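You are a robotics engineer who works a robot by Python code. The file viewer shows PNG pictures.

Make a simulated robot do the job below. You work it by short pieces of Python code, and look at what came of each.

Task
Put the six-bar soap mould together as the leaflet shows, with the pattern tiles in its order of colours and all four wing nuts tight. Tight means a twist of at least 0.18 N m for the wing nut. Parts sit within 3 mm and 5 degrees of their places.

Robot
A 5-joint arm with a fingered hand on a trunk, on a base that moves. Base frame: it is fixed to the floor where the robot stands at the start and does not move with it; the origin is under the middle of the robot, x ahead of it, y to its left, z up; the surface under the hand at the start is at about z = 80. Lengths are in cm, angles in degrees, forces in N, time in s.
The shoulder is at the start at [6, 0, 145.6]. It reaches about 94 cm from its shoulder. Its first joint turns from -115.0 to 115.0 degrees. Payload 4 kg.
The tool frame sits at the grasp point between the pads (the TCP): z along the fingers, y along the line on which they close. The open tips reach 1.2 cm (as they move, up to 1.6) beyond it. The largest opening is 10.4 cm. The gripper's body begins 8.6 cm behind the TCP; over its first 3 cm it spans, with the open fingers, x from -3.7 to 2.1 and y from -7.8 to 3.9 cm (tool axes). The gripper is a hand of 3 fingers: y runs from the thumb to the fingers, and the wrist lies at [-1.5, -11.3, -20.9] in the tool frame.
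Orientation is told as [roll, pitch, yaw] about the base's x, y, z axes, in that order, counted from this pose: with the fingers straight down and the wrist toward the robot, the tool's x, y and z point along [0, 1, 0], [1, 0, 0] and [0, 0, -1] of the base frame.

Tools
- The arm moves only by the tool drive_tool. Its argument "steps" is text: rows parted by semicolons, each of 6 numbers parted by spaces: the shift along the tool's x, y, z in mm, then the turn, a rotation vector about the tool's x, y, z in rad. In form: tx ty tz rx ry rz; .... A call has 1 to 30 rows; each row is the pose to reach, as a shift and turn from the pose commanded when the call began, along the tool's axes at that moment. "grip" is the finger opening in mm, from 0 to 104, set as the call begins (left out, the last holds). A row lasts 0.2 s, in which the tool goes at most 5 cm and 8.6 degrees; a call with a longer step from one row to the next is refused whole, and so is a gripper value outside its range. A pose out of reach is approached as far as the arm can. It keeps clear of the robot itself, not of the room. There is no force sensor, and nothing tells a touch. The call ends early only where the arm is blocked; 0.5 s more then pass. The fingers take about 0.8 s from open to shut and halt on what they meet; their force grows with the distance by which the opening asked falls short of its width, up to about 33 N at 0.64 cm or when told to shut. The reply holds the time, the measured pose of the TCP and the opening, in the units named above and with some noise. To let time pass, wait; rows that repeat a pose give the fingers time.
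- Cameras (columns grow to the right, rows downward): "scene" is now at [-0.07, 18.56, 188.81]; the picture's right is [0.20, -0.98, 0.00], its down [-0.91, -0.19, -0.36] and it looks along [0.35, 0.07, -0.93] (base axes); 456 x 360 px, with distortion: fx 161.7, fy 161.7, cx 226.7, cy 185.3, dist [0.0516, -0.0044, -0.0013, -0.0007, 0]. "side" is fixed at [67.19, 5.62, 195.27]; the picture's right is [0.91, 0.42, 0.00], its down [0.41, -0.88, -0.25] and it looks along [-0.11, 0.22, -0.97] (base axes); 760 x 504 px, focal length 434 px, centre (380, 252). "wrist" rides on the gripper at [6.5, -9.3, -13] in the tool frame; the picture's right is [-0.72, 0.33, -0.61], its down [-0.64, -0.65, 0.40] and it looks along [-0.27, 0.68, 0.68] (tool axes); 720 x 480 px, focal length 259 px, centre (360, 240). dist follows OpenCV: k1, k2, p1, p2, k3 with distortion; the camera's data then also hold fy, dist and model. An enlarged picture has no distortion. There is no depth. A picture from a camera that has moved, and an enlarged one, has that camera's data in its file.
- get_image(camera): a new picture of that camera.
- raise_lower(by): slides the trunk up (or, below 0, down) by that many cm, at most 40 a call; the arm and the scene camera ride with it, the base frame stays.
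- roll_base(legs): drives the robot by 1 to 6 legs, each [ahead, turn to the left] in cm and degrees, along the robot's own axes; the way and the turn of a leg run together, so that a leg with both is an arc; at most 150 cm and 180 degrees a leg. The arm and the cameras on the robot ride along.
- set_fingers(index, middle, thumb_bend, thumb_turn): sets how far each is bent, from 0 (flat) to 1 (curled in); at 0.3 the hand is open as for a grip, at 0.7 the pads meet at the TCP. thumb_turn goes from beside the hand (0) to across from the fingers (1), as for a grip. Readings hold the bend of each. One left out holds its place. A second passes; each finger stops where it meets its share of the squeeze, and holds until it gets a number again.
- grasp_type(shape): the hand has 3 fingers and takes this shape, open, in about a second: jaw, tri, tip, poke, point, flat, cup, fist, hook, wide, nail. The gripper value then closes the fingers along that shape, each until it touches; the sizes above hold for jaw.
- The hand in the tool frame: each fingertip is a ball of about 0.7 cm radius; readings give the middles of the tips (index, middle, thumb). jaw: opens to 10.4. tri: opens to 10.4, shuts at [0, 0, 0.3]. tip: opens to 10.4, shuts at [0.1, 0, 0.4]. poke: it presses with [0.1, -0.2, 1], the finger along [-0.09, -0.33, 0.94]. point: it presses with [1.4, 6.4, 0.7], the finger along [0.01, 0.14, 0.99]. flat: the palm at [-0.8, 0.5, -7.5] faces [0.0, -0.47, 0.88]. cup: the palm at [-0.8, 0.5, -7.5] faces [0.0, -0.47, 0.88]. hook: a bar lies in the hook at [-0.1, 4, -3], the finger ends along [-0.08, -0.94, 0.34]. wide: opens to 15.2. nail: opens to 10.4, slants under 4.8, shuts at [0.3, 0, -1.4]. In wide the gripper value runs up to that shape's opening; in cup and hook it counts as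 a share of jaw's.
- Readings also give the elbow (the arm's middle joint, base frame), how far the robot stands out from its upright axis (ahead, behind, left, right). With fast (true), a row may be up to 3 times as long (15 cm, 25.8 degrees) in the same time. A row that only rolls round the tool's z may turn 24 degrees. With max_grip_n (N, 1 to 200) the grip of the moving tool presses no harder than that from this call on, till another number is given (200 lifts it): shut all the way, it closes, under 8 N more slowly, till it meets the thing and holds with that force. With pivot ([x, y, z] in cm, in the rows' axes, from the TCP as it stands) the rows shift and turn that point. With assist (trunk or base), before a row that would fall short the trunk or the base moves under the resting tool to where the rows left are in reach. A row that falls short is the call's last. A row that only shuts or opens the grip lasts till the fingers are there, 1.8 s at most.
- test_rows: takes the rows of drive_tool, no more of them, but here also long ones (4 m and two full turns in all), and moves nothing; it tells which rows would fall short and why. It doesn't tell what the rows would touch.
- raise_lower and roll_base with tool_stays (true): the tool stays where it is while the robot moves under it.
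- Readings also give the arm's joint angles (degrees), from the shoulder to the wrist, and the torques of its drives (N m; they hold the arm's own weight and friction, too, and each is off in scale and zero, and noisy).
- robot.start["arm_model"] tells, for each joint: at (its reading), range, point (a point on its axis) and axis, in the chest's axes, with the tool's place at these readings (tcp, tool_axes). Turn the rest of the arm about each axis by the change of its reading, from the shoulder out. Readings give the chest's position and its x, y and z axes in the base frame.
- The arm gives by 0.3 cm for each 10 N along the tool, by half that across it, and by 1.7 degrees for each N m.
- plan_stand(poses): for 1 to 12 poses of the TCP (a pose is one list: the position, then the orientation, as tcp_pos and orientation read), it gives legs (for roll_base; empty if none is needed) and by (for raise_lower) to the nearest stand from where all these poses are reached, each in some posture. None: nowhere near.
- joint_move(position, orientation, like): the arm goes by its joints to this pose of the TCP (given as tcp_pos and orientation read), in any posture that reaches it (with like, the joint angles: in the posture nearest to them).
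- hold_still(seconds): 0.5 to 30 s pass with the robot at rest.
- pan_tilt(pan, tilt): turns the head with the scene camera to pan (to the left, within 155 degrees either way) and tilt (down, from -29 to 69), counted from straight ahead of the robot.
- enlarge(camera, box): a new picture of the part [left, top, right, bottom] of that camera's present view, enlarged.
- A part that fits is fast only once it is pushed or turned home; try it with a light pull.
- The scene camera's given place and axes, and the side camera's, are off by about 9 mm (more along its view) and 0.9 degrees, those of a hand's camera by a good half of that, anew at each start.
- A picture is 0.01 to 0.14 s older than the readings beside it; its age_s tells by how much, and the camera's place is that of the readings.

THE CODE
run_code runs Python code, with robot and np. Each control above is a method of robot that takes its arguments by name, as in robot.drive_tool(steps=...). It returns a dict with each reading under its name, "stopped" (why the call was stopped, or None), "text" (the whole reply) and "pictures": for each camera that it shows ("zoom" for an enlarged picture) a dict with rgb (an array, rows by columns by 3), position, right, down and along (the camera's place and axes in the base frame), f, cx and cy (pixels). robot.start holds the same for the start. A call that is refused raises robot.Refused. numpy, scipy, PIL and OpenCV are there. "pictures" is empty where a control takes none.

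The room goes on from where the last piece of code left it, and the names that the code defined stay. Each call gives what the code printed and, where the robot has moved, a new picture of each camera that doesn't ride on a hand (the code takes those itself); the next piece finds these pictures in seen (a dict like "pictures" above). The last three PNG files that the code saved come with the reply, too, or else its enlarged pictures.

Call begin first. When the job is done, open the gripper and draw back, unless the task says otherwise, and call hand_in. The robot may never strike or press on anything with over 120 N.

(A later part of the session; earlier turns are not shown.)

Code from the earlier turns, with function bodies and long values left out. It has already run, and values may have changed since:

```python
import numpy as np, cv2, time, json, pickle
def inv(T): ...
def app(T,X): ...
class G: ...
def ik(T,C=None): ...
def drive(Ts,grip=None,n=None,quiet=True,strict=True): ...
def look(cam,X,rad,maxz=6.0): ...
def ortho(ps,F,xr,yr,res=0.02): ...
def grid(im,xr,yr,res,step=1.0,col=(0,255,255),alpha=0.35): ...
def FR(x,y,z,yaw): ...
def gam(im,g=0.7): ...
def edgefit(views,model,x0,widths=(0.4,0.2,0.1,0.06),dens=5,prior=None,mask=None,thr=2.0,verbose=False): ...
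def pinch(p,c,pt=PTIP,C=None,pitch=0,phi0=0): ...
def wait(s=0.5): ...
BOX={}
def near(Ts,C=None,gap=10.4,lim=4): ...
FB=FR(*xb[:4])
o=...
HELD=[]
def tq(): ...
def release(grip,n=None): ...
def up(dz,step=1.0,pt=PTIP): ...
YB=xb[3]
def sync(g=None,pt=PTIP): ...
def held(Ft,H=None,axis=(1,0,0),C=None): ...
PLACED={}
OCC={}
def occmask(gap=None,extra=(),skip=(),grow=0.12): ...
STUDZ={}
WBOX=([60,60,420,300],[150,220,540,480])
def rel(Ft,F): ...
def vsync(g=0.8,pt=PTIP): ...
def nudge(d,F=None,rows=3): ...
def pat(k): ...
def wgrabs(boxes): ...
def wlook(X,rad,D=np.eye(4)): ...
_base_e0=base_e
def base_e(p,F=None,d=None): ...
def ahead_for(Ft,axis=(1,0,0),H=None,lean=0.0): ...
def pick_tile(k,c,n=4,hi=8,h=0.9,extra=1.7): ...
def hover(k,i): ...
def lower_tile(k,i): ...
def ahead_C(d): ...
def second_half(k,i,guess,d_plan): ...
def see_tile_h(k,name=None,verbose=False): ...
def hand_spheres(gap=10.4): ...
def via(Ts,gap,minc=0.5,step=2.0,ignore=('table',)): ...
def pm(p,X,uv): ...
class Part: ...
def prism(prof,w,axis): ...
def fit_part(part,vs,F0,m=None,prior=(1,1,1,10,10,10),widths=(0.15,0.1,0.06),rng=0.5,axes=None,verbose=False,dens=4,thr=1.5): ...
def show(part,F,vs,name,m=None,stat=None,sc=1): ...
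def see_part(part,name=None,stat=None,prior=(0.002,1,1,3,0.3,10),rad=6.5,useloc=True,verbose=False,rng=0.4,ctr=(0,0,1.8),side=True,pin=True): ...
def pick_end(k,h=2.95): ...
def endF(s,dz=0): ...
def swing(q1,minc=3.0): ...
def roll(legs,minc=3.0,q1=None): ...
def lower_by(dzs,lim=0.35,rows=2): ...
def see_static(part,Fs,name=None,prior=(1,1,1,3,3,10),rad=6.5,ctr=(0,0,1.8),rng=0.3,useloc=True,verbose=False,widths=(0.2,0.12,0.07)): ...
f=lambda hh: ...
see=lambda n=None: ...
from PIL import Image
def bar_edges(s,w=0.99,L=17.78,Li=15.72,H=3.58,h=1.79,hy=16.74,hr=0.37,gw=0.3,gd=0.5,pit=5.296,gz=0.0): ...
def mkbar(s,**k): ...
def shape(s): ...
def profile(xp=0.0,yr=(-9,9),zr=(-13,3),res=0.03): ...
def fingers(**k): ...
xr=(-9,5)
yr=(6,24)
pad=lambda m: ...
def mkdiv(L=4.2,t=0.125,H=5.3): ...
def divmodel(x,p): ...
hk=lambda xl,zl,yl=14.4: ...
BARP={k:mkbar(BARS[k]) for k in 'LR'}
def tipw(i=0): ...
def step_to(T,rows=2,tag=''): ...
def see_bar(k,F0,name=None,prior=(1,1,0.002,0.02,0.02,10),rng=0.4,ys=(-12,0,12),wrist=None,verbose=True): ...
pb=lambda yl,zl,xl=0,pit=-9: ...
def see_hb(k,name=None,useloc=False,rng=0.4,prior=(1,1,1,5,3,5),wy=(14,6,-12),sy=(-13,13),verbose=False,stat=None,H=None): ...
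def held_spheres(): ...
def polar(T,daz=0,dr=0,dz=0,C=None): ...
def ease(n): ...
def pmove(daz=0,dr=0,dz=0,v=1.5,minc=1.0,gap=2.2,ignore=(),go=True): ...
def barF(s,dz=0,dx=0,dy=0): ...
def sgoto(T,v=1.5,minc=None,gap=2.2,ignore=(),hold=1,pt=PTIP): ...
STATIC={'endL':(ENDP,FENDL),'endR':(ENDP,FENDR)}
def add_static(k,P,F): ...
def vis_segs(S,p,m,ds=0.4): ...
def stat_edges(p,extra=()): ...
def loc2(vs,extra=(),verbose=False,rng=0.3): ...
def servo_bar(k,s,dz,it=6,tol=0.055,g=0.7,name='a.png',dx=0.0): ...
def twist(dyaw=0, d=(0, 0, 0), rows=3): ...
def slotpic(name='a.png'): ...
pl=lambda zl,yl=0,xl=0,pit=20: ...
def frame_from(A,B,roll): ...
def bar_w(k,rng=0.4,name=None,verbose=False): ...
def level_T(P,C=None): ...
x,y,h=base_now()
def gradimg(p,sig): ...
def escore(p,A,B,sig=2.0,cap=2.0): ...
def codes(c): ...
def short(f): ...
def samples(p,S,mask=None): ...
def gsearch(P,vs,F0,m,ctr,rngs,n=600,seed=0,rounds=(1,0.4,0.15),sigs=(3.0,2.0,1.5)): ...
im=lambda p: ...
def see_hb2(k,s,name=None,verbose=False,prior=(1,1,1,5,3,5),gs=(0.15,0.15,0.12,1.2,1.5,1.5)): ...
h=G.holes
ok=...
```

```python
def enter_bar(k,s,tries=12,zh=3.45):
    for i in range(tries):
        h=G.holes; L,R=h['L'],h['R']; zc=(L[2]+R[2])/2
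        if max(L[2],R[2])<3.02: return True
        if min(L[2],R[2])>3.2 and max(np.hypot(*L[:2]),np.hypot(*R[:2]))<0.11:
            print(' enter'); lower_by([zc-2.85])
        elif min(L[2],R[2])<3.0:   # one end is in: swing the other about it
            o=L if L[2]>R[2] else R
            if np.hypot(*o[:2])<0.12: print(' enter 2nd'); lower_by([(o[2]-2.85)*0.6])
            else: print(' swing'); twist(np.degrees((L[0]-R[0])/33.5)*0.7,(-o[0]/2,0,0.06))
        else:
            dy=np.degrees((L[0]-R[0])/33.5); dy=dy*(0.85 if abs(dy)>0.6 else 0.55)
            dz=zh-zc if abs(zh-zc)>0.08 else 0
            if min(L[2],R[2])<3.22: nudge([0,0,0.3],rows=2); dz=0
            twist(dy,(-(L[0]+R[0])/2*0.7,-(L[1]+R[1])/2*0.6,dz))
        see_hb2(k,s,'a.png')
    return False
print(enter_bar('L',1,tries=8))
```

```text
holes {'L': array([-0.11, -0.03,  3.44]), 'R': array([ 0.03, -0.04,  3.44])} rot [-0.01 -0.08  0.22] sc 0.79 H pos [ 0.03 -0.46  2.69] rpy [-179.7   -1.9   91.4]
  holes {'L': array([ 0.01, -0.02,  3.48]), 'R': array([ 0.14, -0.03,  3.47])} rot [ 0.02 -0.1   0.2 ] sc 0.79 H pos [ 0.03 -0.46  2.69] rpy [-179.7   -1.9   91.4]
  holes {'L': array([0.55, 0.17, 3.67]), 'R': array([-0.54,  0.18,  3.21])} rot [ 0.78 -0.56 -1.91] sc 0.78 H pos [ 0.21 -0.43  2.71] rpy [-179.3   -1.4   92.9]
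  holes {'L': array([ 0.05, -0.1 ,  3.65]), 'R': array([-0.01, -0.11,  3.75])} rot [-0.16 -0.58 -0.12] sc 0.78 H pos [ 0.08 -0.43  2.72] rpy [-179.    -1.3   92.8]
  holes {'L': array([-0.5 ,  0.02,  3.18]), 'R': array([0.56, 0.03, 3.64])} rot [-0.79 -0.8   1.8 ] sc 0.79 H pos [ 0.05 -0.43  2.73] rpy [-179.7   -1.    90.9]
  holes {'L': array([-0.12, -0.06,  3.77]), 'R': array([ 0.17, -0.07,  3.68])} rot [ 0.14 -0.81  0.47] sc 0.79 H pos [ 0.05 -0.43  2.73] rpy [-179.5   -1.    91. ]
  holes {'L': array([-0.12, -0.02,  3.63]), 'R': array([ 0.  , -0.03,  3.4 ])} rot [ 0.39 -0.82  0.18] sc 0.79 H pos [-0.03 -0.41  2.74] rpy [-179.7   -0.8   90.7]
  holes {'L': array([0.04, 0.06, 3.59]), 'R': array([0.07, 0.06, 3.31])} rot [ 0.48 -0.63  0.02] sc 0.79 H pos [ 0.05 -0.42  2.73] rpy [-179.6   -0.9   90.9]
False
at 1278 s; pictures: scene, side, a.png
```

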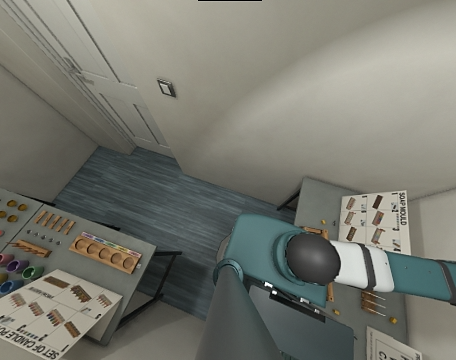

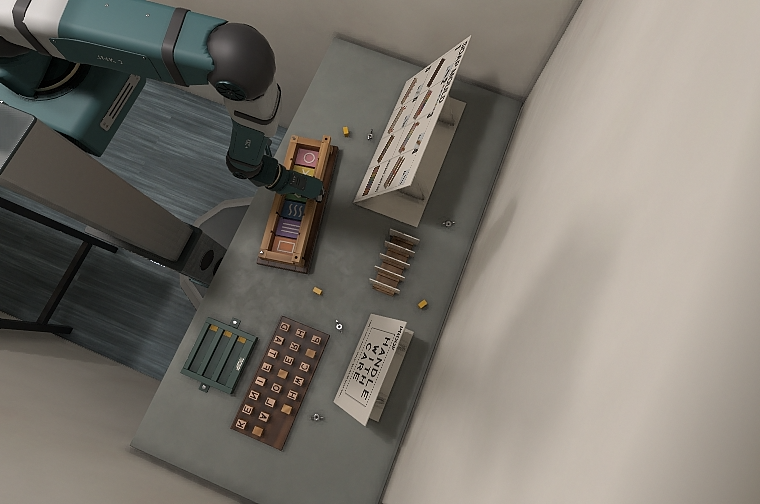

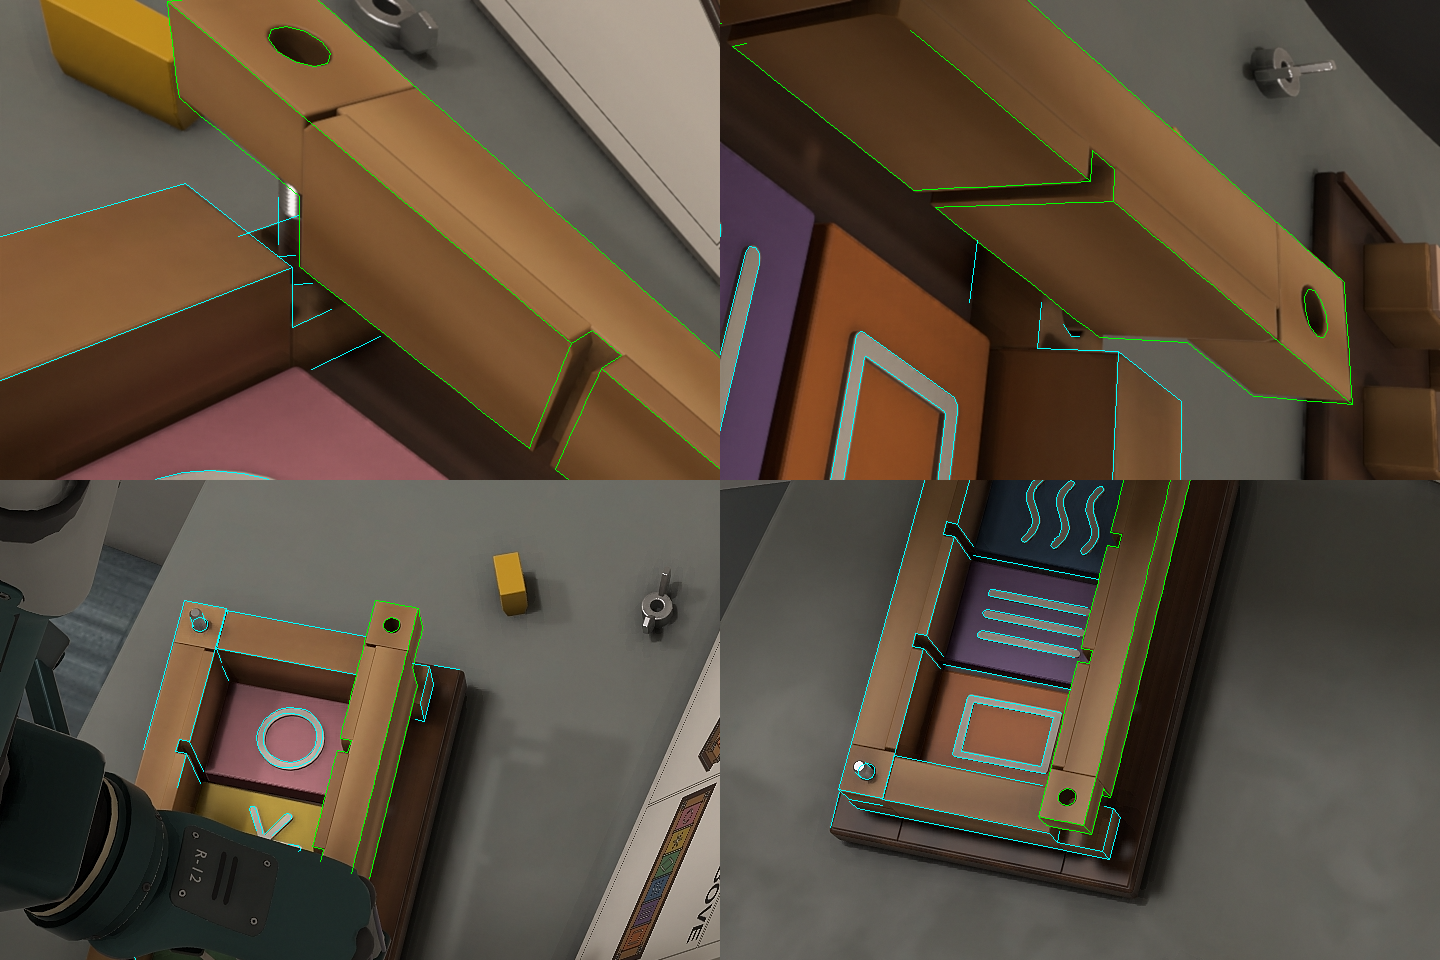

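```python
print(enter_bar('L',1,tries=1), tq())
```

```text
enter
 dz 0.6000000000000001 z 87.72 cmd 87.69 tq [-0.13  0.56 -0.55 -0.12  0.01] gap 1.13
  holes {'L': array([0.03, 0.12, 3.13]), 'R': array([0.07, 0.12, 2.88])} rot [ 0.43 -0.68  0.04] sc 0.80 H pos [ 0.1  -0.43  2.71] rpy [-179.7   -0.9   90.9]
False [ -1.45 -11.75  -0.02  -0.75   0.09]
at 1278 s; pictures: scene, side, a.png
```

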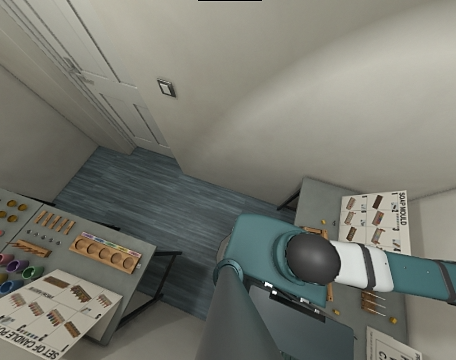

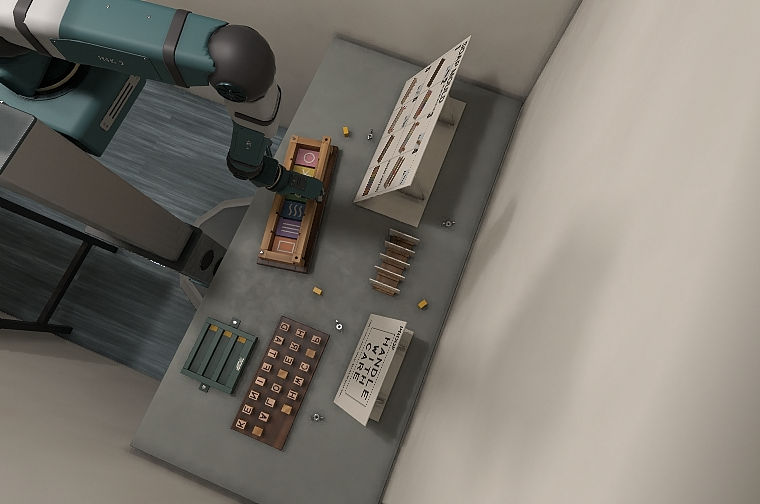

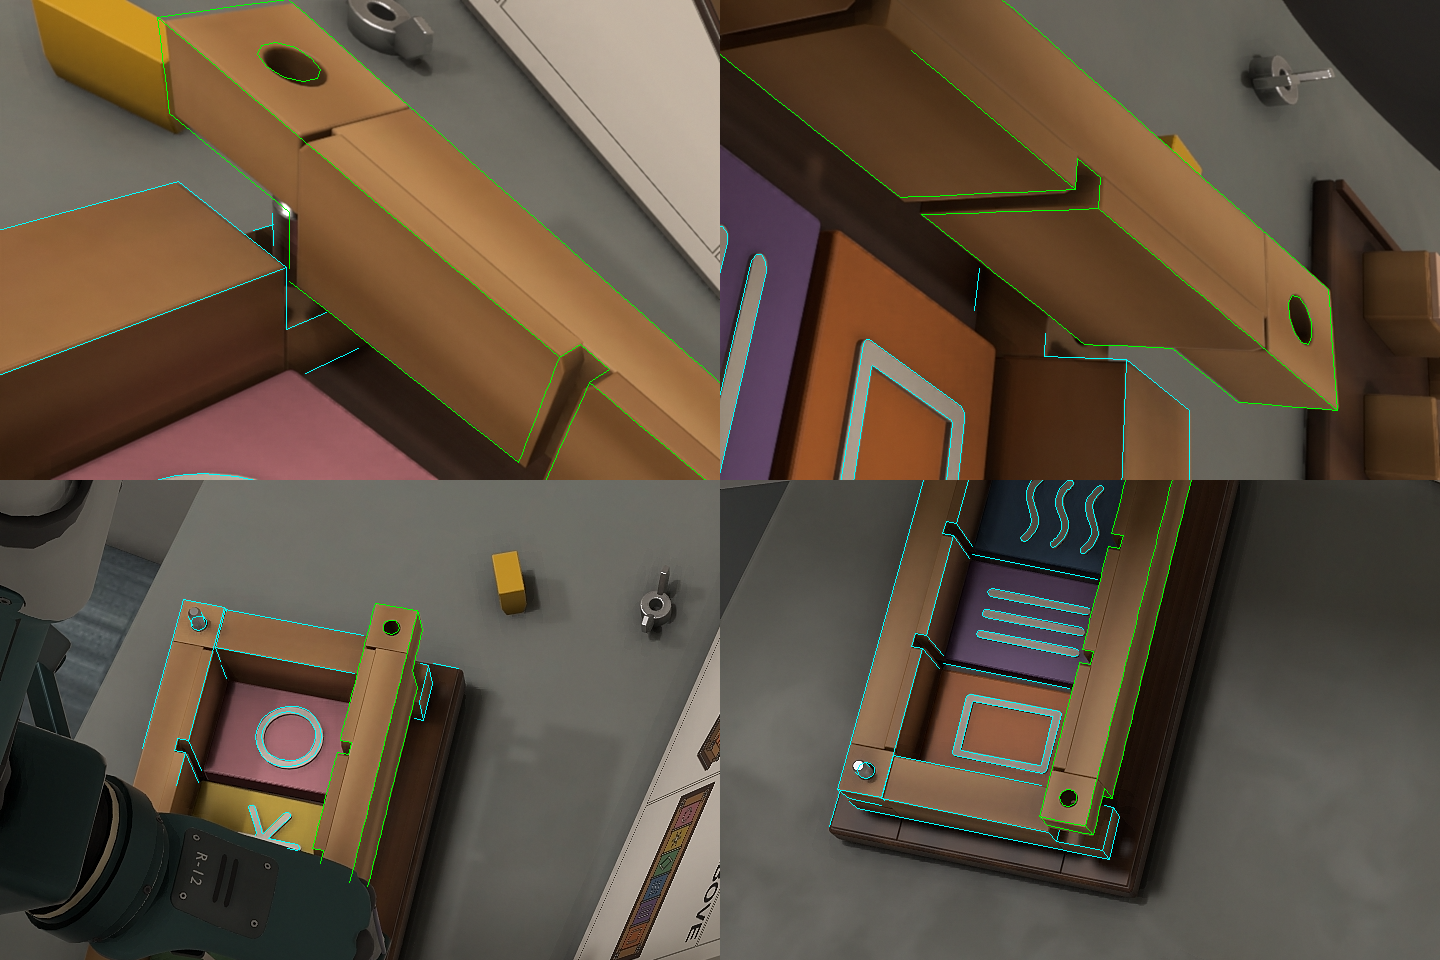

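```python
nudge([0,-0.04,-0.15],rows=1); ok=lower_by([0.25,0.25]); F=see_hb2('L',1,'a.png'); h=G.holes
if ok and max(h['L'][2],h['R'][2])<2.85:
    ok=lower_by([0.3]); F=see_hb2('L',1,'a.png'); print(tq())
```

```text
dz 0.25 z 87.45 cmd 87.29 tq [ 0.44  0.12 -0.07 -0.14 -0.03] gap 1.16
 dz 0.25 z 87.13 cmd 87.04 tq [-0.04 -0.49 -0.5  -0.13  0.11] gap 1.16
  holes {'L': array([0.06, 0.02, 2.48]), 'R': array([-0.1 ,  0.01,  2.32])} rot [ 0.28 -0.22 -0.3 ] sc 0.80 H pos [ 0.04 -0.45  2.72] rpy [-179.8   -1.4   91.3]
 dz 0.3 z 86.77 cmd 86.74 tq [ 0.49  0.17 -0.06 -0.03 -0.03] gap 1.16
  holes {'L': array([0.06, 0.07, 2.21]), 'R': array([-0.07,  0.06,  1.87])} rot [ 0.57 -0.23 -0.26] sc 0.80 H pos [ 0.06 -0.45  2.72] rpy [-179.5   -1.4   91.2]
[ -1.15 -12.07  -0.12  -0.65   0.2 ]
at 1280 s; pictures: scene, side, a.png
```

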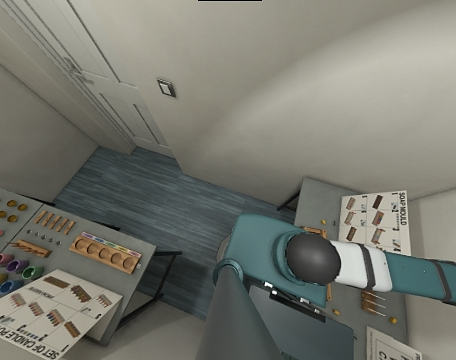

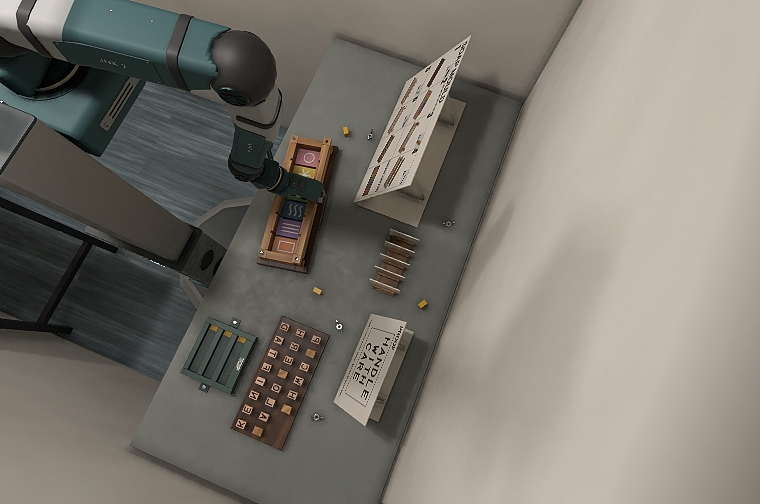

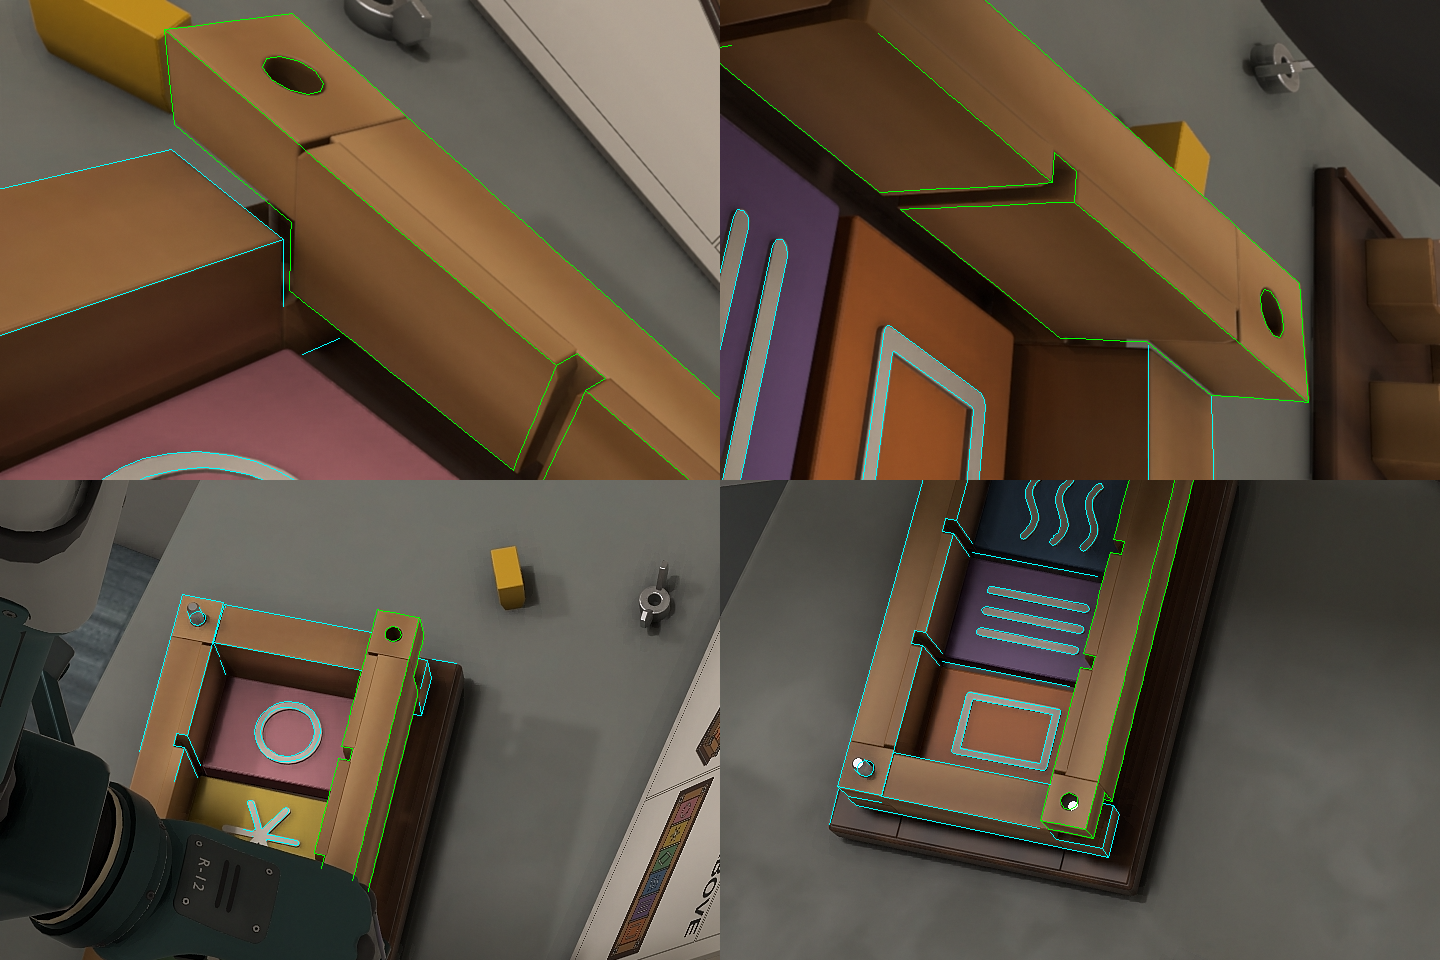

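```python
nudge([0.05,-0.04,0.05],rows=2); ok=lower_by([0.25,0.25,0.25],lim=0.35); F=see_hb2('L',1,'a.png'); h=G.holes
if ok and max(h['L'][2],h['R'][2])<1.72 and abs(h['L'][2]-h['R'][2])<0.7:
    ok=lower_by([0.25,0.25,0.25],lim=0.35); F=see_hb2('L',1,'a.png'); print(tq())
```

```text
dz 0.25 z 86.44 cmd 86.54 tq [-0.53 -0.08  0.3  -0.1  -0.01] gap 1.16
 dz 0.25 z 86.24 cmd 86.29 tq [ 0.37  0.72 -0.38  0.14 -0.15] gap 1.16
 dz 0.25 z 85.88 cmd 86.04 tq [-0.17 -0.07  0.32  0.03 -0.03] gap 1.16
  holes {'L': array([ 0.04, -0.07,  1.39]), 'R': array([-0.07, -0.07,  0.93])} rot [ 0.78 -0.11 -0.22] sc 0.81 H pos [ 0.07 -0.45  2.73] rpy [-179.2   -1.5   91.1]
 dz 0.25 z 85.65 cmd 85.79 tq [ 0.26  0.48 -0.39 -0.02 -0.05] gap 1.21
 dz 0.25 z 85.5 cmd 85.54 tq [ 0.78  0.41  0.17 -0.02 -0.13] gap 1.25
 dz 0.25 z 85.11 cmd 85.29 tq [ 1.24  0.61  0.25  0.2  -0.18] gap 1.25
  holes {'L': array([ 0.05, -0.1 ,  0.46]), 'R': array([-0.04, -0.11,  0.45])} rot [ 0.02 -0.17 -0.18] sc 0.83 H pos [ 0.12 -0.44  2.7 ] rpy [-180.    -1.5   91. ]
[  0.09 -11.78   0.69  -0.41  -0.04]
at 1285 s; pictures: scene, side, a.png
```

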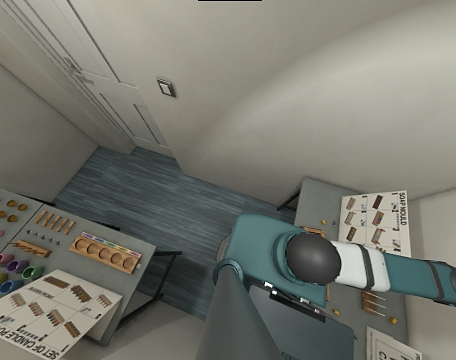

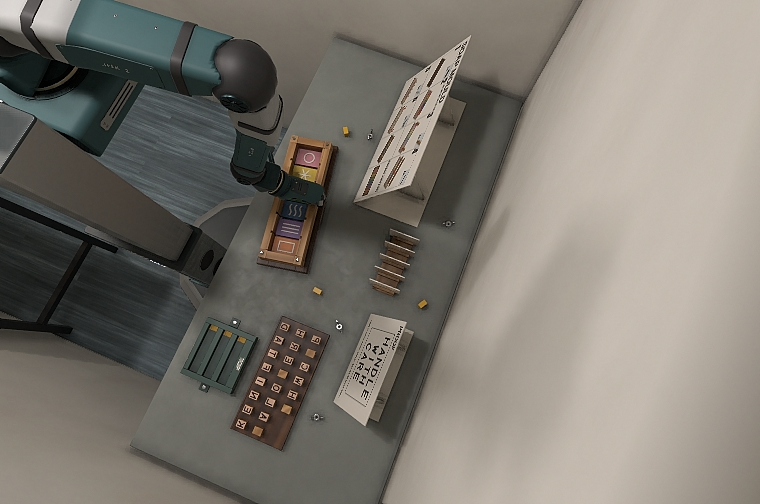

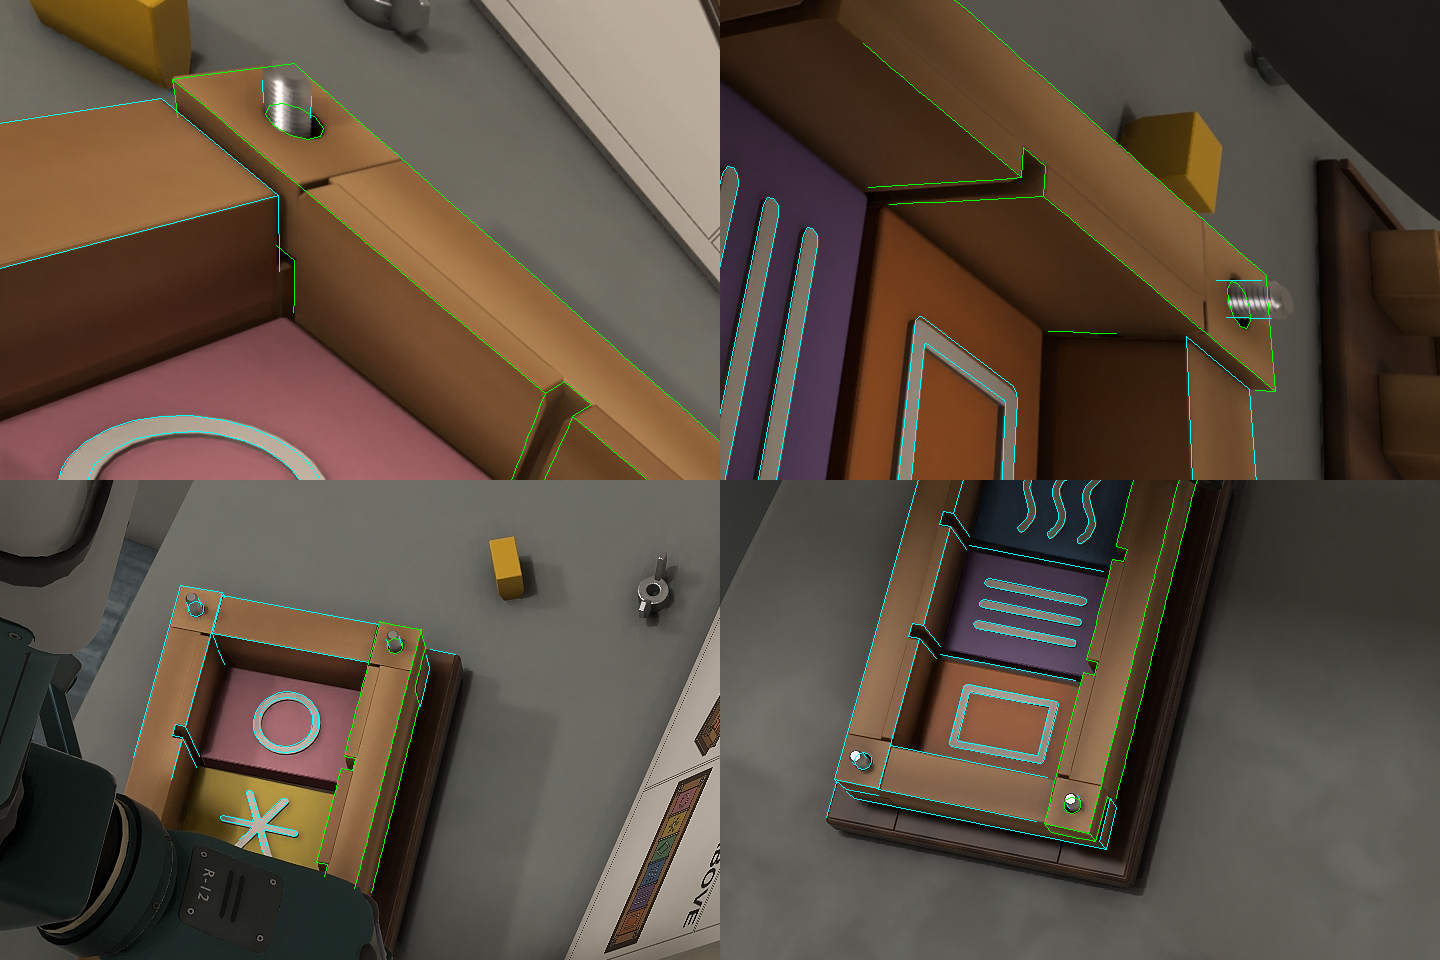

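```python
nudge([0,0.09,0],rows=2); print(tq()); ok=lower_by([0.2,0.15],lim=0.35); F=see_hb2('L',1); print(tq())
drive([G.Tc]*2,n=3); release(32); print(G.r['fingertips'],G.r['finger_gap'],tq())
if G.r['fingertips'][2][1]<-2.2:
    HELD[:]=[]; up(3.5,0.7); G.H=inv(G.T)@barF(1); F=see_hb2('L',1,'a.png',verbose=True); print(rel(barF(1),F))
```

```text
[ -1.65 -12.93   0.46  -0.53   0.12]
 dz 0.2 z 84.96 cmd 85.09 tq [ 0.31  0.96 -0.52 -0.04  0.  ] gap 1.18
 dz 0.15 z 84.73 cmd 84.94 tq [ 0.05  1.75 -0.25 -0.1   0.01] gap 1.18
  holes {'L': array([ 0.05, -0.08,  0.14]), 'R': array([-0.01, -0.09,  0.05])} rot [ 0.15 -0.41 -0.13] sc 0.84 H pos [ 0.04 -0.44  2.74] rpy [-179.9   -1.2   91. ]
[ -1.6  -11.18   0.21  -0.63   0.13]
[[0.01, 2.34, 0.44], [-0.94, -0.39, -4.7], [-0.02, -2.44, 0.33]] 3.25 [ -1.41 -11.71  -0.18  -0.44   0.07]
n 252 med 0.0138 inl 0.9
n 1130 med 0.0072 inl 0.92
  holes {'L': array([-0.09, -0.03,  0.08]), 'R': array([-0.08, -0.04,  0.06])} rot [ 0.03 -0.31 -0.02] sc 0.82 H pos [ 0.1  -0.67  6.29] rpy [179.9  -1.3  90.9]
(array([-0.07, -0.04,  0.07]), array([ 0.03, -0.31, -0.02]))
at 1291 s; pictures: scene, side, a.png
```

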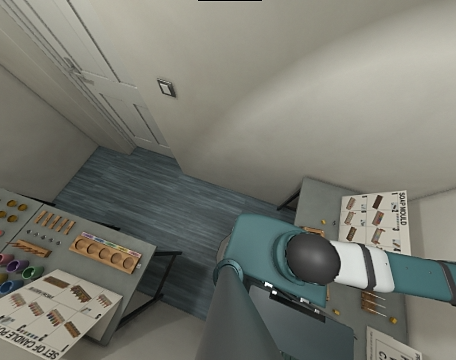

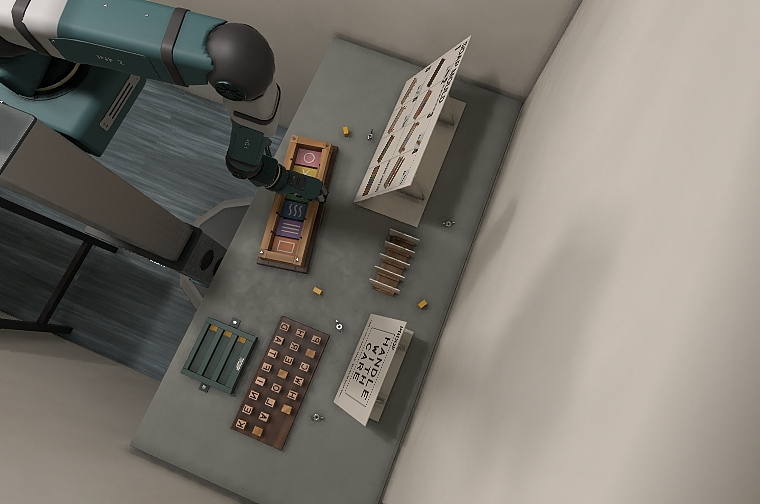

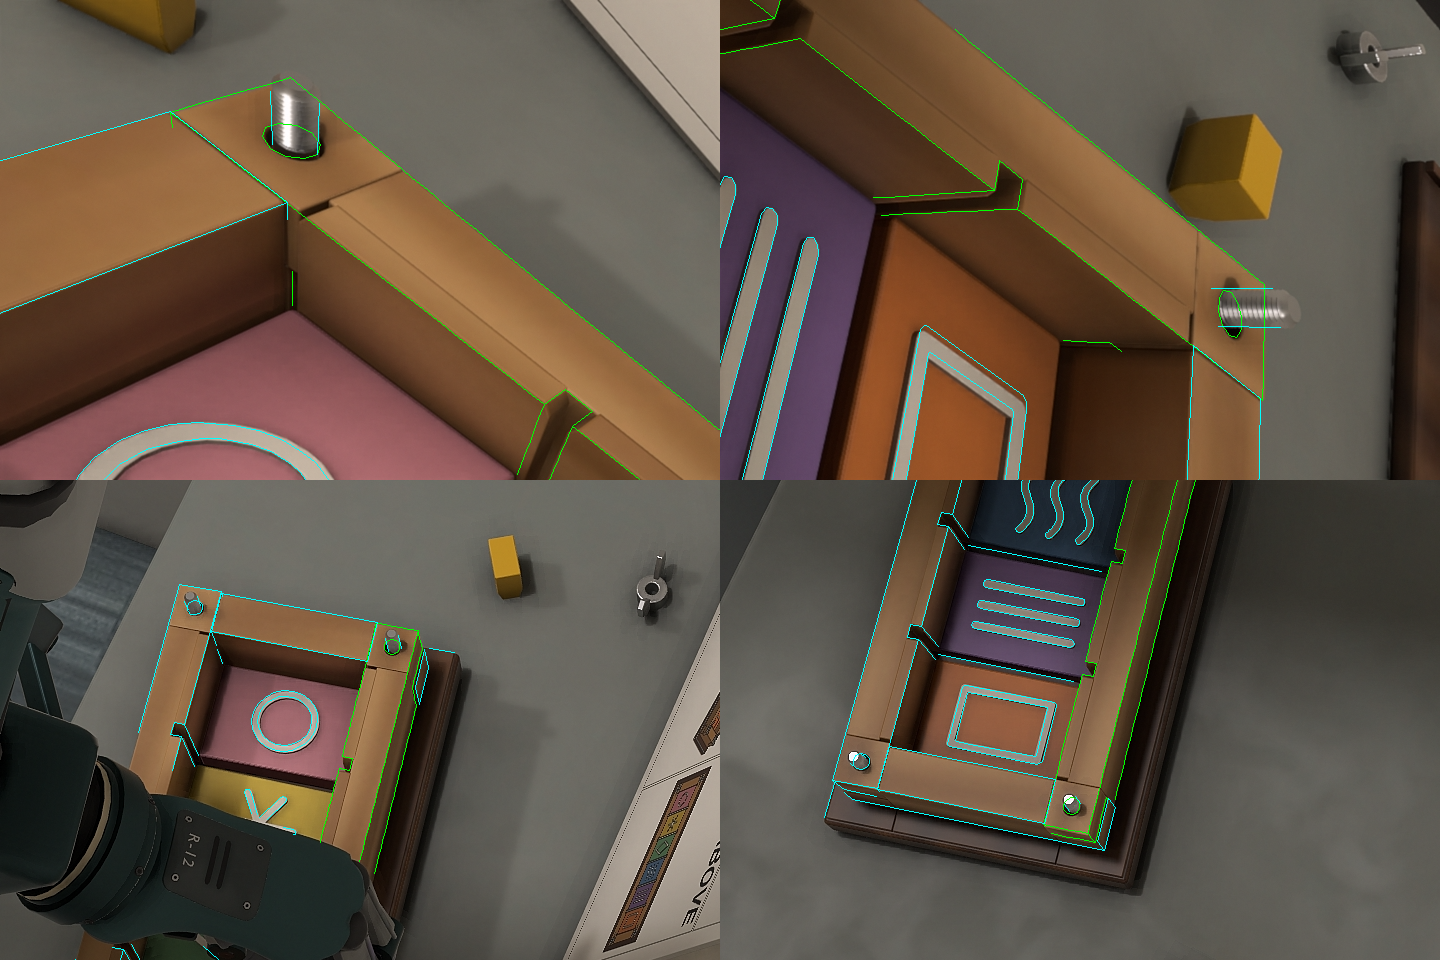

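```python
FBARF=F.copy(); add_static('barF',BARP['L'],FBARF); BOX['barF']=(FBARF,[-1,-17.8,0],[1,17.8,3.6]); STUDZ['FL']=3.8; STUDZ['FR']=3.8
pmove(dz=6,minc=0.3); 
w0=wgrabs(WBOX[:1]); D=loc2([wlook(app(FB,[0,y,2]),7) for y in (12,3,-12)],verbose=True)
ims=[gam(wlook(app(FB,[4.0,y,2.6]),1.6,D)['rgb'],0.7)[:480,:720] for y in (5.296,10.59)]
pmove(daz=-40,dr=8,dz=3,v=2.5)
sv=[look('side',app(FB,[0,y,2]),7) for y in (-11,0,11)]
xr=(-7.5,7.5); yr=(-19.5,19.5)
o=np.array(grid(gam(ortho(sv,FB@FR(0,0,3.63,0),xr,yr,0.027),0.7),xr,yr,0.027,alpha=0.12))
top=np.hstack(ims); W=max(top.shape[1],o.shape[1]); padw=lambda a: np.hstack([a,np.zeros((a.shape[0],W-a.shape[1],3))])
Image.fromarray(np.vstack([padw(top),padw(o)]).astype(np.uint8)).save('a.png')
Sx={id(p):stat_edges(p) for p in sv}
x=edgefit(sv,lambda x,p:[(app(FB@FR(x[0],x[1],0,x[2])@inv(FB),a),app(FB@FR(x[0],x[1],0,x[2])@inv(FB),b)) for a,b in vis_segs(base_e(p),p,occmask())],np.zeros(3),widths=(0.1,0.06),verbose=True); print('base shift',x)
```

```text
pmove {'barF': 1.9}
n 1396 med 0.0138 inl 0.93
Traceback (most recent call last):
  File "code173", line 5, in <module>
    pmove(daz=-40,dr=8,dz=3,v=2.5)
    ~~~~~^^^^^^^^^^^^^^^^^^^^^^^^^
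  File "code131", line 12, in pmove
    Ts=[project(polar(T0,daz*t,dr*t,dz*t),PTIP) for t in ease(n)]; checkq(Ts); nr=near(Ts,gap=gap,lim=4); print('pmove',nr)
                                                                   ~~~~~~^^^^
Stop: joint limit [112.39  71.23 118.43 -48.49   0.  ] at [40.69 12.48 97.01]
at 1293 s; pictures: scene, side, 2445_zoom.png, 2446_zoom.png, 2447_zoom.png
```

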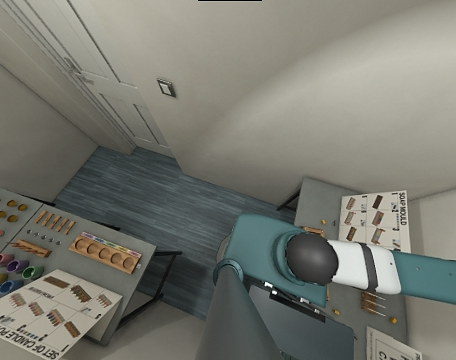

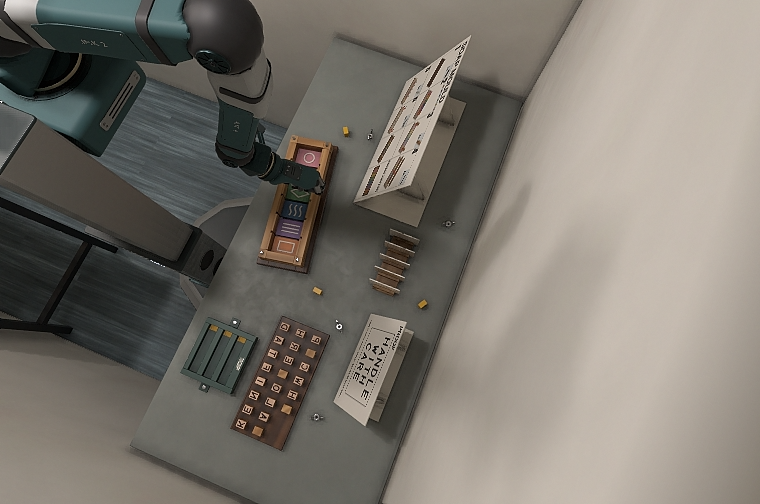

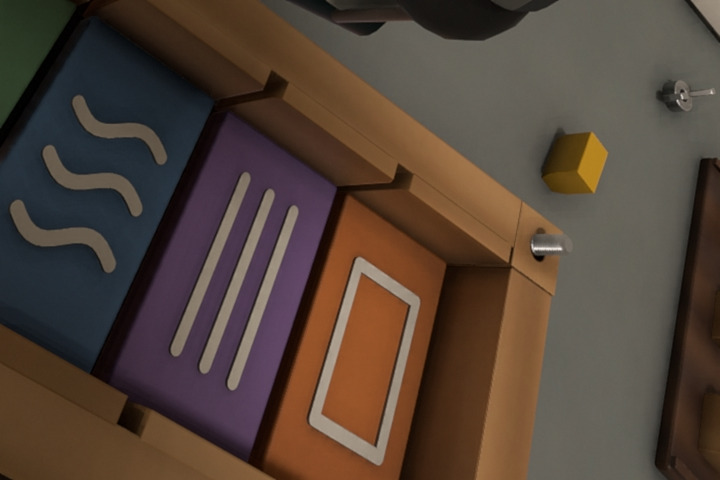

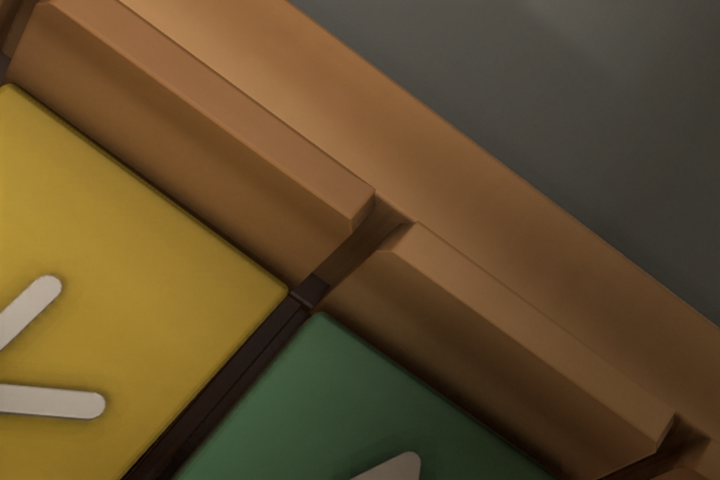

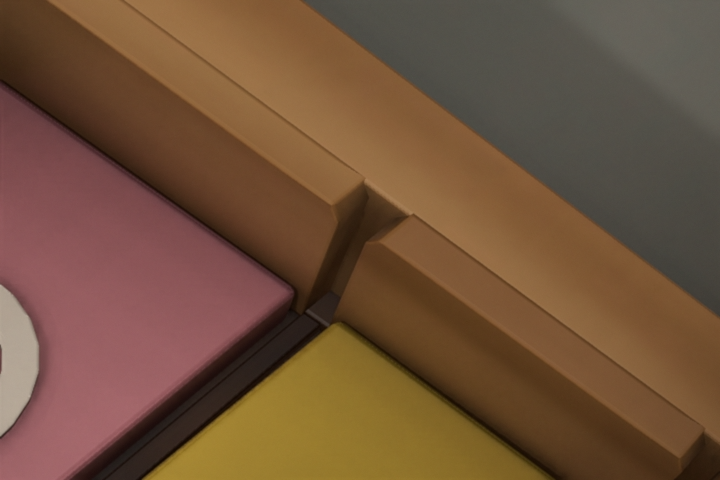

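```python
pmove(daz=-31,dr=10,dz=3,v=2.5)
sv=[look('side',app(FB,[0,y,2]),7) for y in (-11,0,11)]
xr=(-7.5,7.5); yr=(-19.5,19.5)
o=np.array(grid(gam(ortho(sv,FB@FR(0,0,3.63,0),xr,yr,0.027),0.7),xr,yr,0.027,alpha=0.12))
Image.fromarray(o.astype(np.uint8)).save('a.png')
m=occmask()
def refit(segs,vs,F,widths=(0.12,0.08,0.06),prior=(0.3,0.3,1)):
    S={id(p):segs(p) for p in vs}
    x=edgefit(vs,lambda x,p:[(app(F@FR(x[0],x[1],0,x[2])@inv(F),a),app(F@FR(x[0],x[1],0,x[2])@inv(F),b)) for a,b in S[id(p)]],np.zeros(3),widths=widths,dens=6,prior=prior)
    return F@FR(x[0],x[1],0,x[2])
print('base',rel(FB,refit(lambda p:vis_segs(_base_e0(p),p,m),sv,FB,prior=(1,1,3))))
for k,(P,F) in STATIC.items():
    mk=occmask(skip=[j for j in OCC if j.startswith(k)]); Fn=refit(lambda p:P.vis(F,p,mk),sv,F,prior=(1,1,3)); print(k,rel(FB,F),'->',rel(FB,Fn))
TN={}
for k,Fk in PLACED.items():
    mk=occmask(skip=[k]); Fn=refit(lambda p:vis_segs(pat(k)(Fk,p),p,mk),sv,Fk,prior=(1,1,3)); TN[k]=Fn; print(k,rel(FB,Fk),'->',rel(FB,Fn))
```

```text
pmove {}
base (array([-0.02,  0.01,  0.  ]), array([ 0.  ,  0.  , -0.01]))
endL (array([ 0.  , 16.78,  0.02]), array([-0.06, -0.12,  0.05])) -> (array([-0.05, 16.79,  0.02]), array([-0.06, -0.12,  0.11]))
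endR (array([ -0.03, -16.77,   0.05]), array([-0.12, -0.03, -0.15])) -> (array([ -0.04, -16.76,   0.05]), array([-0.12, -0.03, -0.37]))
barN (array([-4.7 ,  0.08,  0.05]), array([ 0.03, -0.68, -0.  ])) -> (array([-4.71, -0.03,  0.05]), array([ 0.03, -0.68, -0.02]))
barF (array([ 4.69, -0.04,  0.07]), array([ 0.03, -0.31, -0.02])) -> (array([ 4.69, -0.06,  0.07]), array([ 0.03, -0.31, -0.02]))
purple (array([-0.01, -8.02,  0.8 ]), array([ 0.  ,  0.  , -0.06])) -> (array([-0.01, -8.03,  0.8 ]), array([ 0.  ,  0.  , -0.09]))
blue (array([-0.  , -2.73,  0.8 ]), array([ 0.  ,  0.  , -0.17])) -> (array([-0.01, -2.72,  0.8 ]), array([ 0.  ,  0.  , -0.19]))
green (array([-0.08,  2.6 ,  0.8 ]), array([ 0.  ,  0.  , -0.06])) -> (array([-0.08,  2.58,  0.8 ]), array([0.  , 0.  , 0.16]))
pink (array([-0.01, 13.27,  0.8 ]), array([ 0.  ,  0.  , -0.06])) -> (array([ 0.04, 13.25,  0.8 ]), array([ 0.  ,  0.  , -0.64]))
yellow (array([-0.02,  7.91,  0.8 ]), array([ 0.  ,  0.  , -1.09])) -> (array([-0.03,  7.92,  0.8 ]), array([ 0.  ,  0.  , -1.24]))
orange (array([  0.12, -13.28,   0.8 ]), array([0.  , 0.  , 0.68])) -> (array([  0.02, -13.24,   0.8 ]), array([0.  , 0.  , 0.06]))
at 1296 s; pictures: scene, side, a.png
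```

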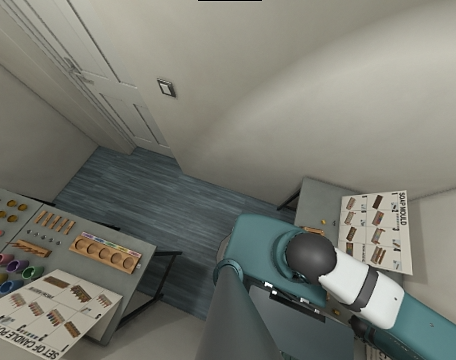

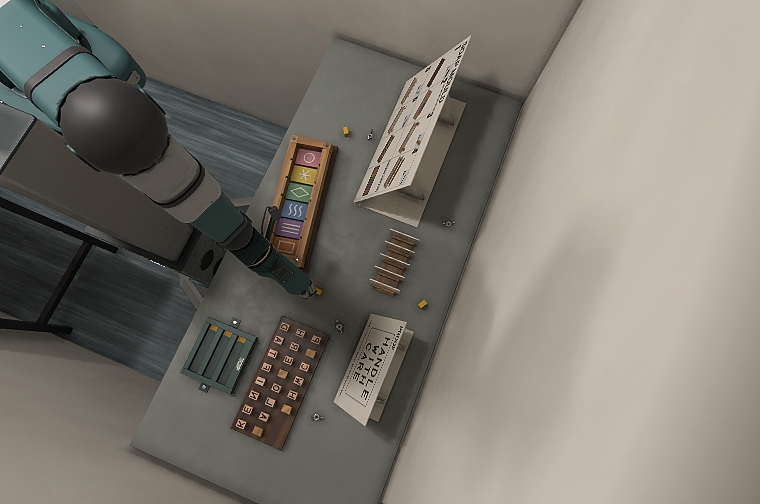

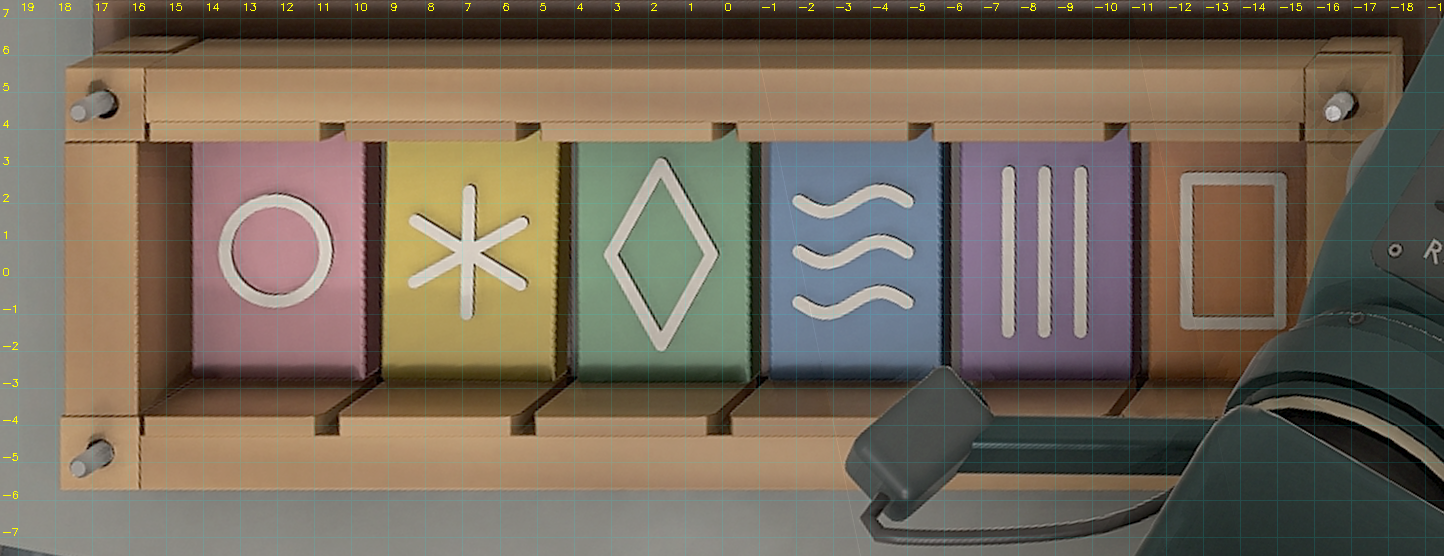

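```python
PLACED.update(TN)
drive([G.Tc],grip=45,n=20); wait(0.5); tp=np.array(G.r['fingertips']); print(tp)
yq=-2.65
fT=lambda x,z,i: pinch(app(FB,[x,yq,z]),YB,pt=tp[i])
for a in ((2.2,2.0,2),(-2.2,2.0,0)):
    T=fT(*a); print(np.round(ik(T)),G.phi,near([T],gap=4.5,lim=2))
via([fT(2.2,10,2),fT(2.2,5,2)],gap=4.5); sync(); sgoto(fT(2.3,2.05,2),v=1.0,hold=2)
def wpose():
    w0=wgrabs(WBOX[:1]); D=loc2([wlook(app(FB,[0,y,2]),7) for y in (12,3,-10)]); G.Tv=D@G.Tp; return G.Tv
def tipFB(i): return app(inv(FB)@wpose(),np.array(G.r['fingertips'][i]))
p=tipFB(2); print('thumb',p,tq())
t0=np.array(tq()); nudge([2.95-p[0],0,0]); print('thumb',tipFB(2),np.round(tq()-t0,2))
for i in range(3):
    nudge([0.1,0,0]); p=tipFB(2); d=np.array(tq())-t0; print('thumb',np.round(p,2),np.round(d,2),G.r['fingertips'][2])
    if abs(d[3])>0.5: break
nudge([-0.6,0,0]); sgoto(fT(2.2,6,2),hold=2)
sv=[look('side',app(FB,[0,y,2]),7) for y in (-11,11)]
P,F=STATIC['barF']; mk=occmask(skip=['barF0','barF1']); Fn=refit(lambda p:P.vis(F,p,mk),sv,F,prior=(1,0.01,3),widths=(0.2,0.12,0.08)); print(rel(FB,Fn))
```

```text
[[ 0.04  2.88  0.48]
 [-0.94 -0.39 -4.7 ]
 [-0.04 -2.99  0.31]]
[ 82.  94. 107. -57.  -3.] -1.9690505915421697 {'base': 1.3, 'tiles': 0.2, 'barF': 0.7}
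[ 83. 100. 117. -74.  -5.] -2.731640734996714 {'base': 1.4, 'tiles': 0.4, 'barN': 0.9}
via {'barF': 1.2}
thumb [ 2.42 -2.82  2.13] [ -1.06 -12.36   0.27  -0.46   0.08]
thumb [ 2.93 -2.73  2.12] [-0.2   0.64 -0.01  0.01 -0.02]
thumb [ 2.91 -2.73  2.12] [-0.13  0.73 -0.49  0.01  0.09] [-0.04, -2.99, 0.31]
thumb [ 3.   -2.71  2.12] [-0.71  0.37 -0.27 -0.03  0.05] [-0.04, -2.99, 0.31]
thumb [ 3.01 -2.77  2.11] [-0.3  -0.01 -0.46 -0.06  0.05] [-0.08, -3.08, 0.28]
(array([ 4.72, -0.07,  0.07]), array([ 0.03, -0.31,  0.09]))
at 1308 s; pictures: scene, side, 2481_zoom.png, 2484_zoom.png, 2485_zoom.png
```

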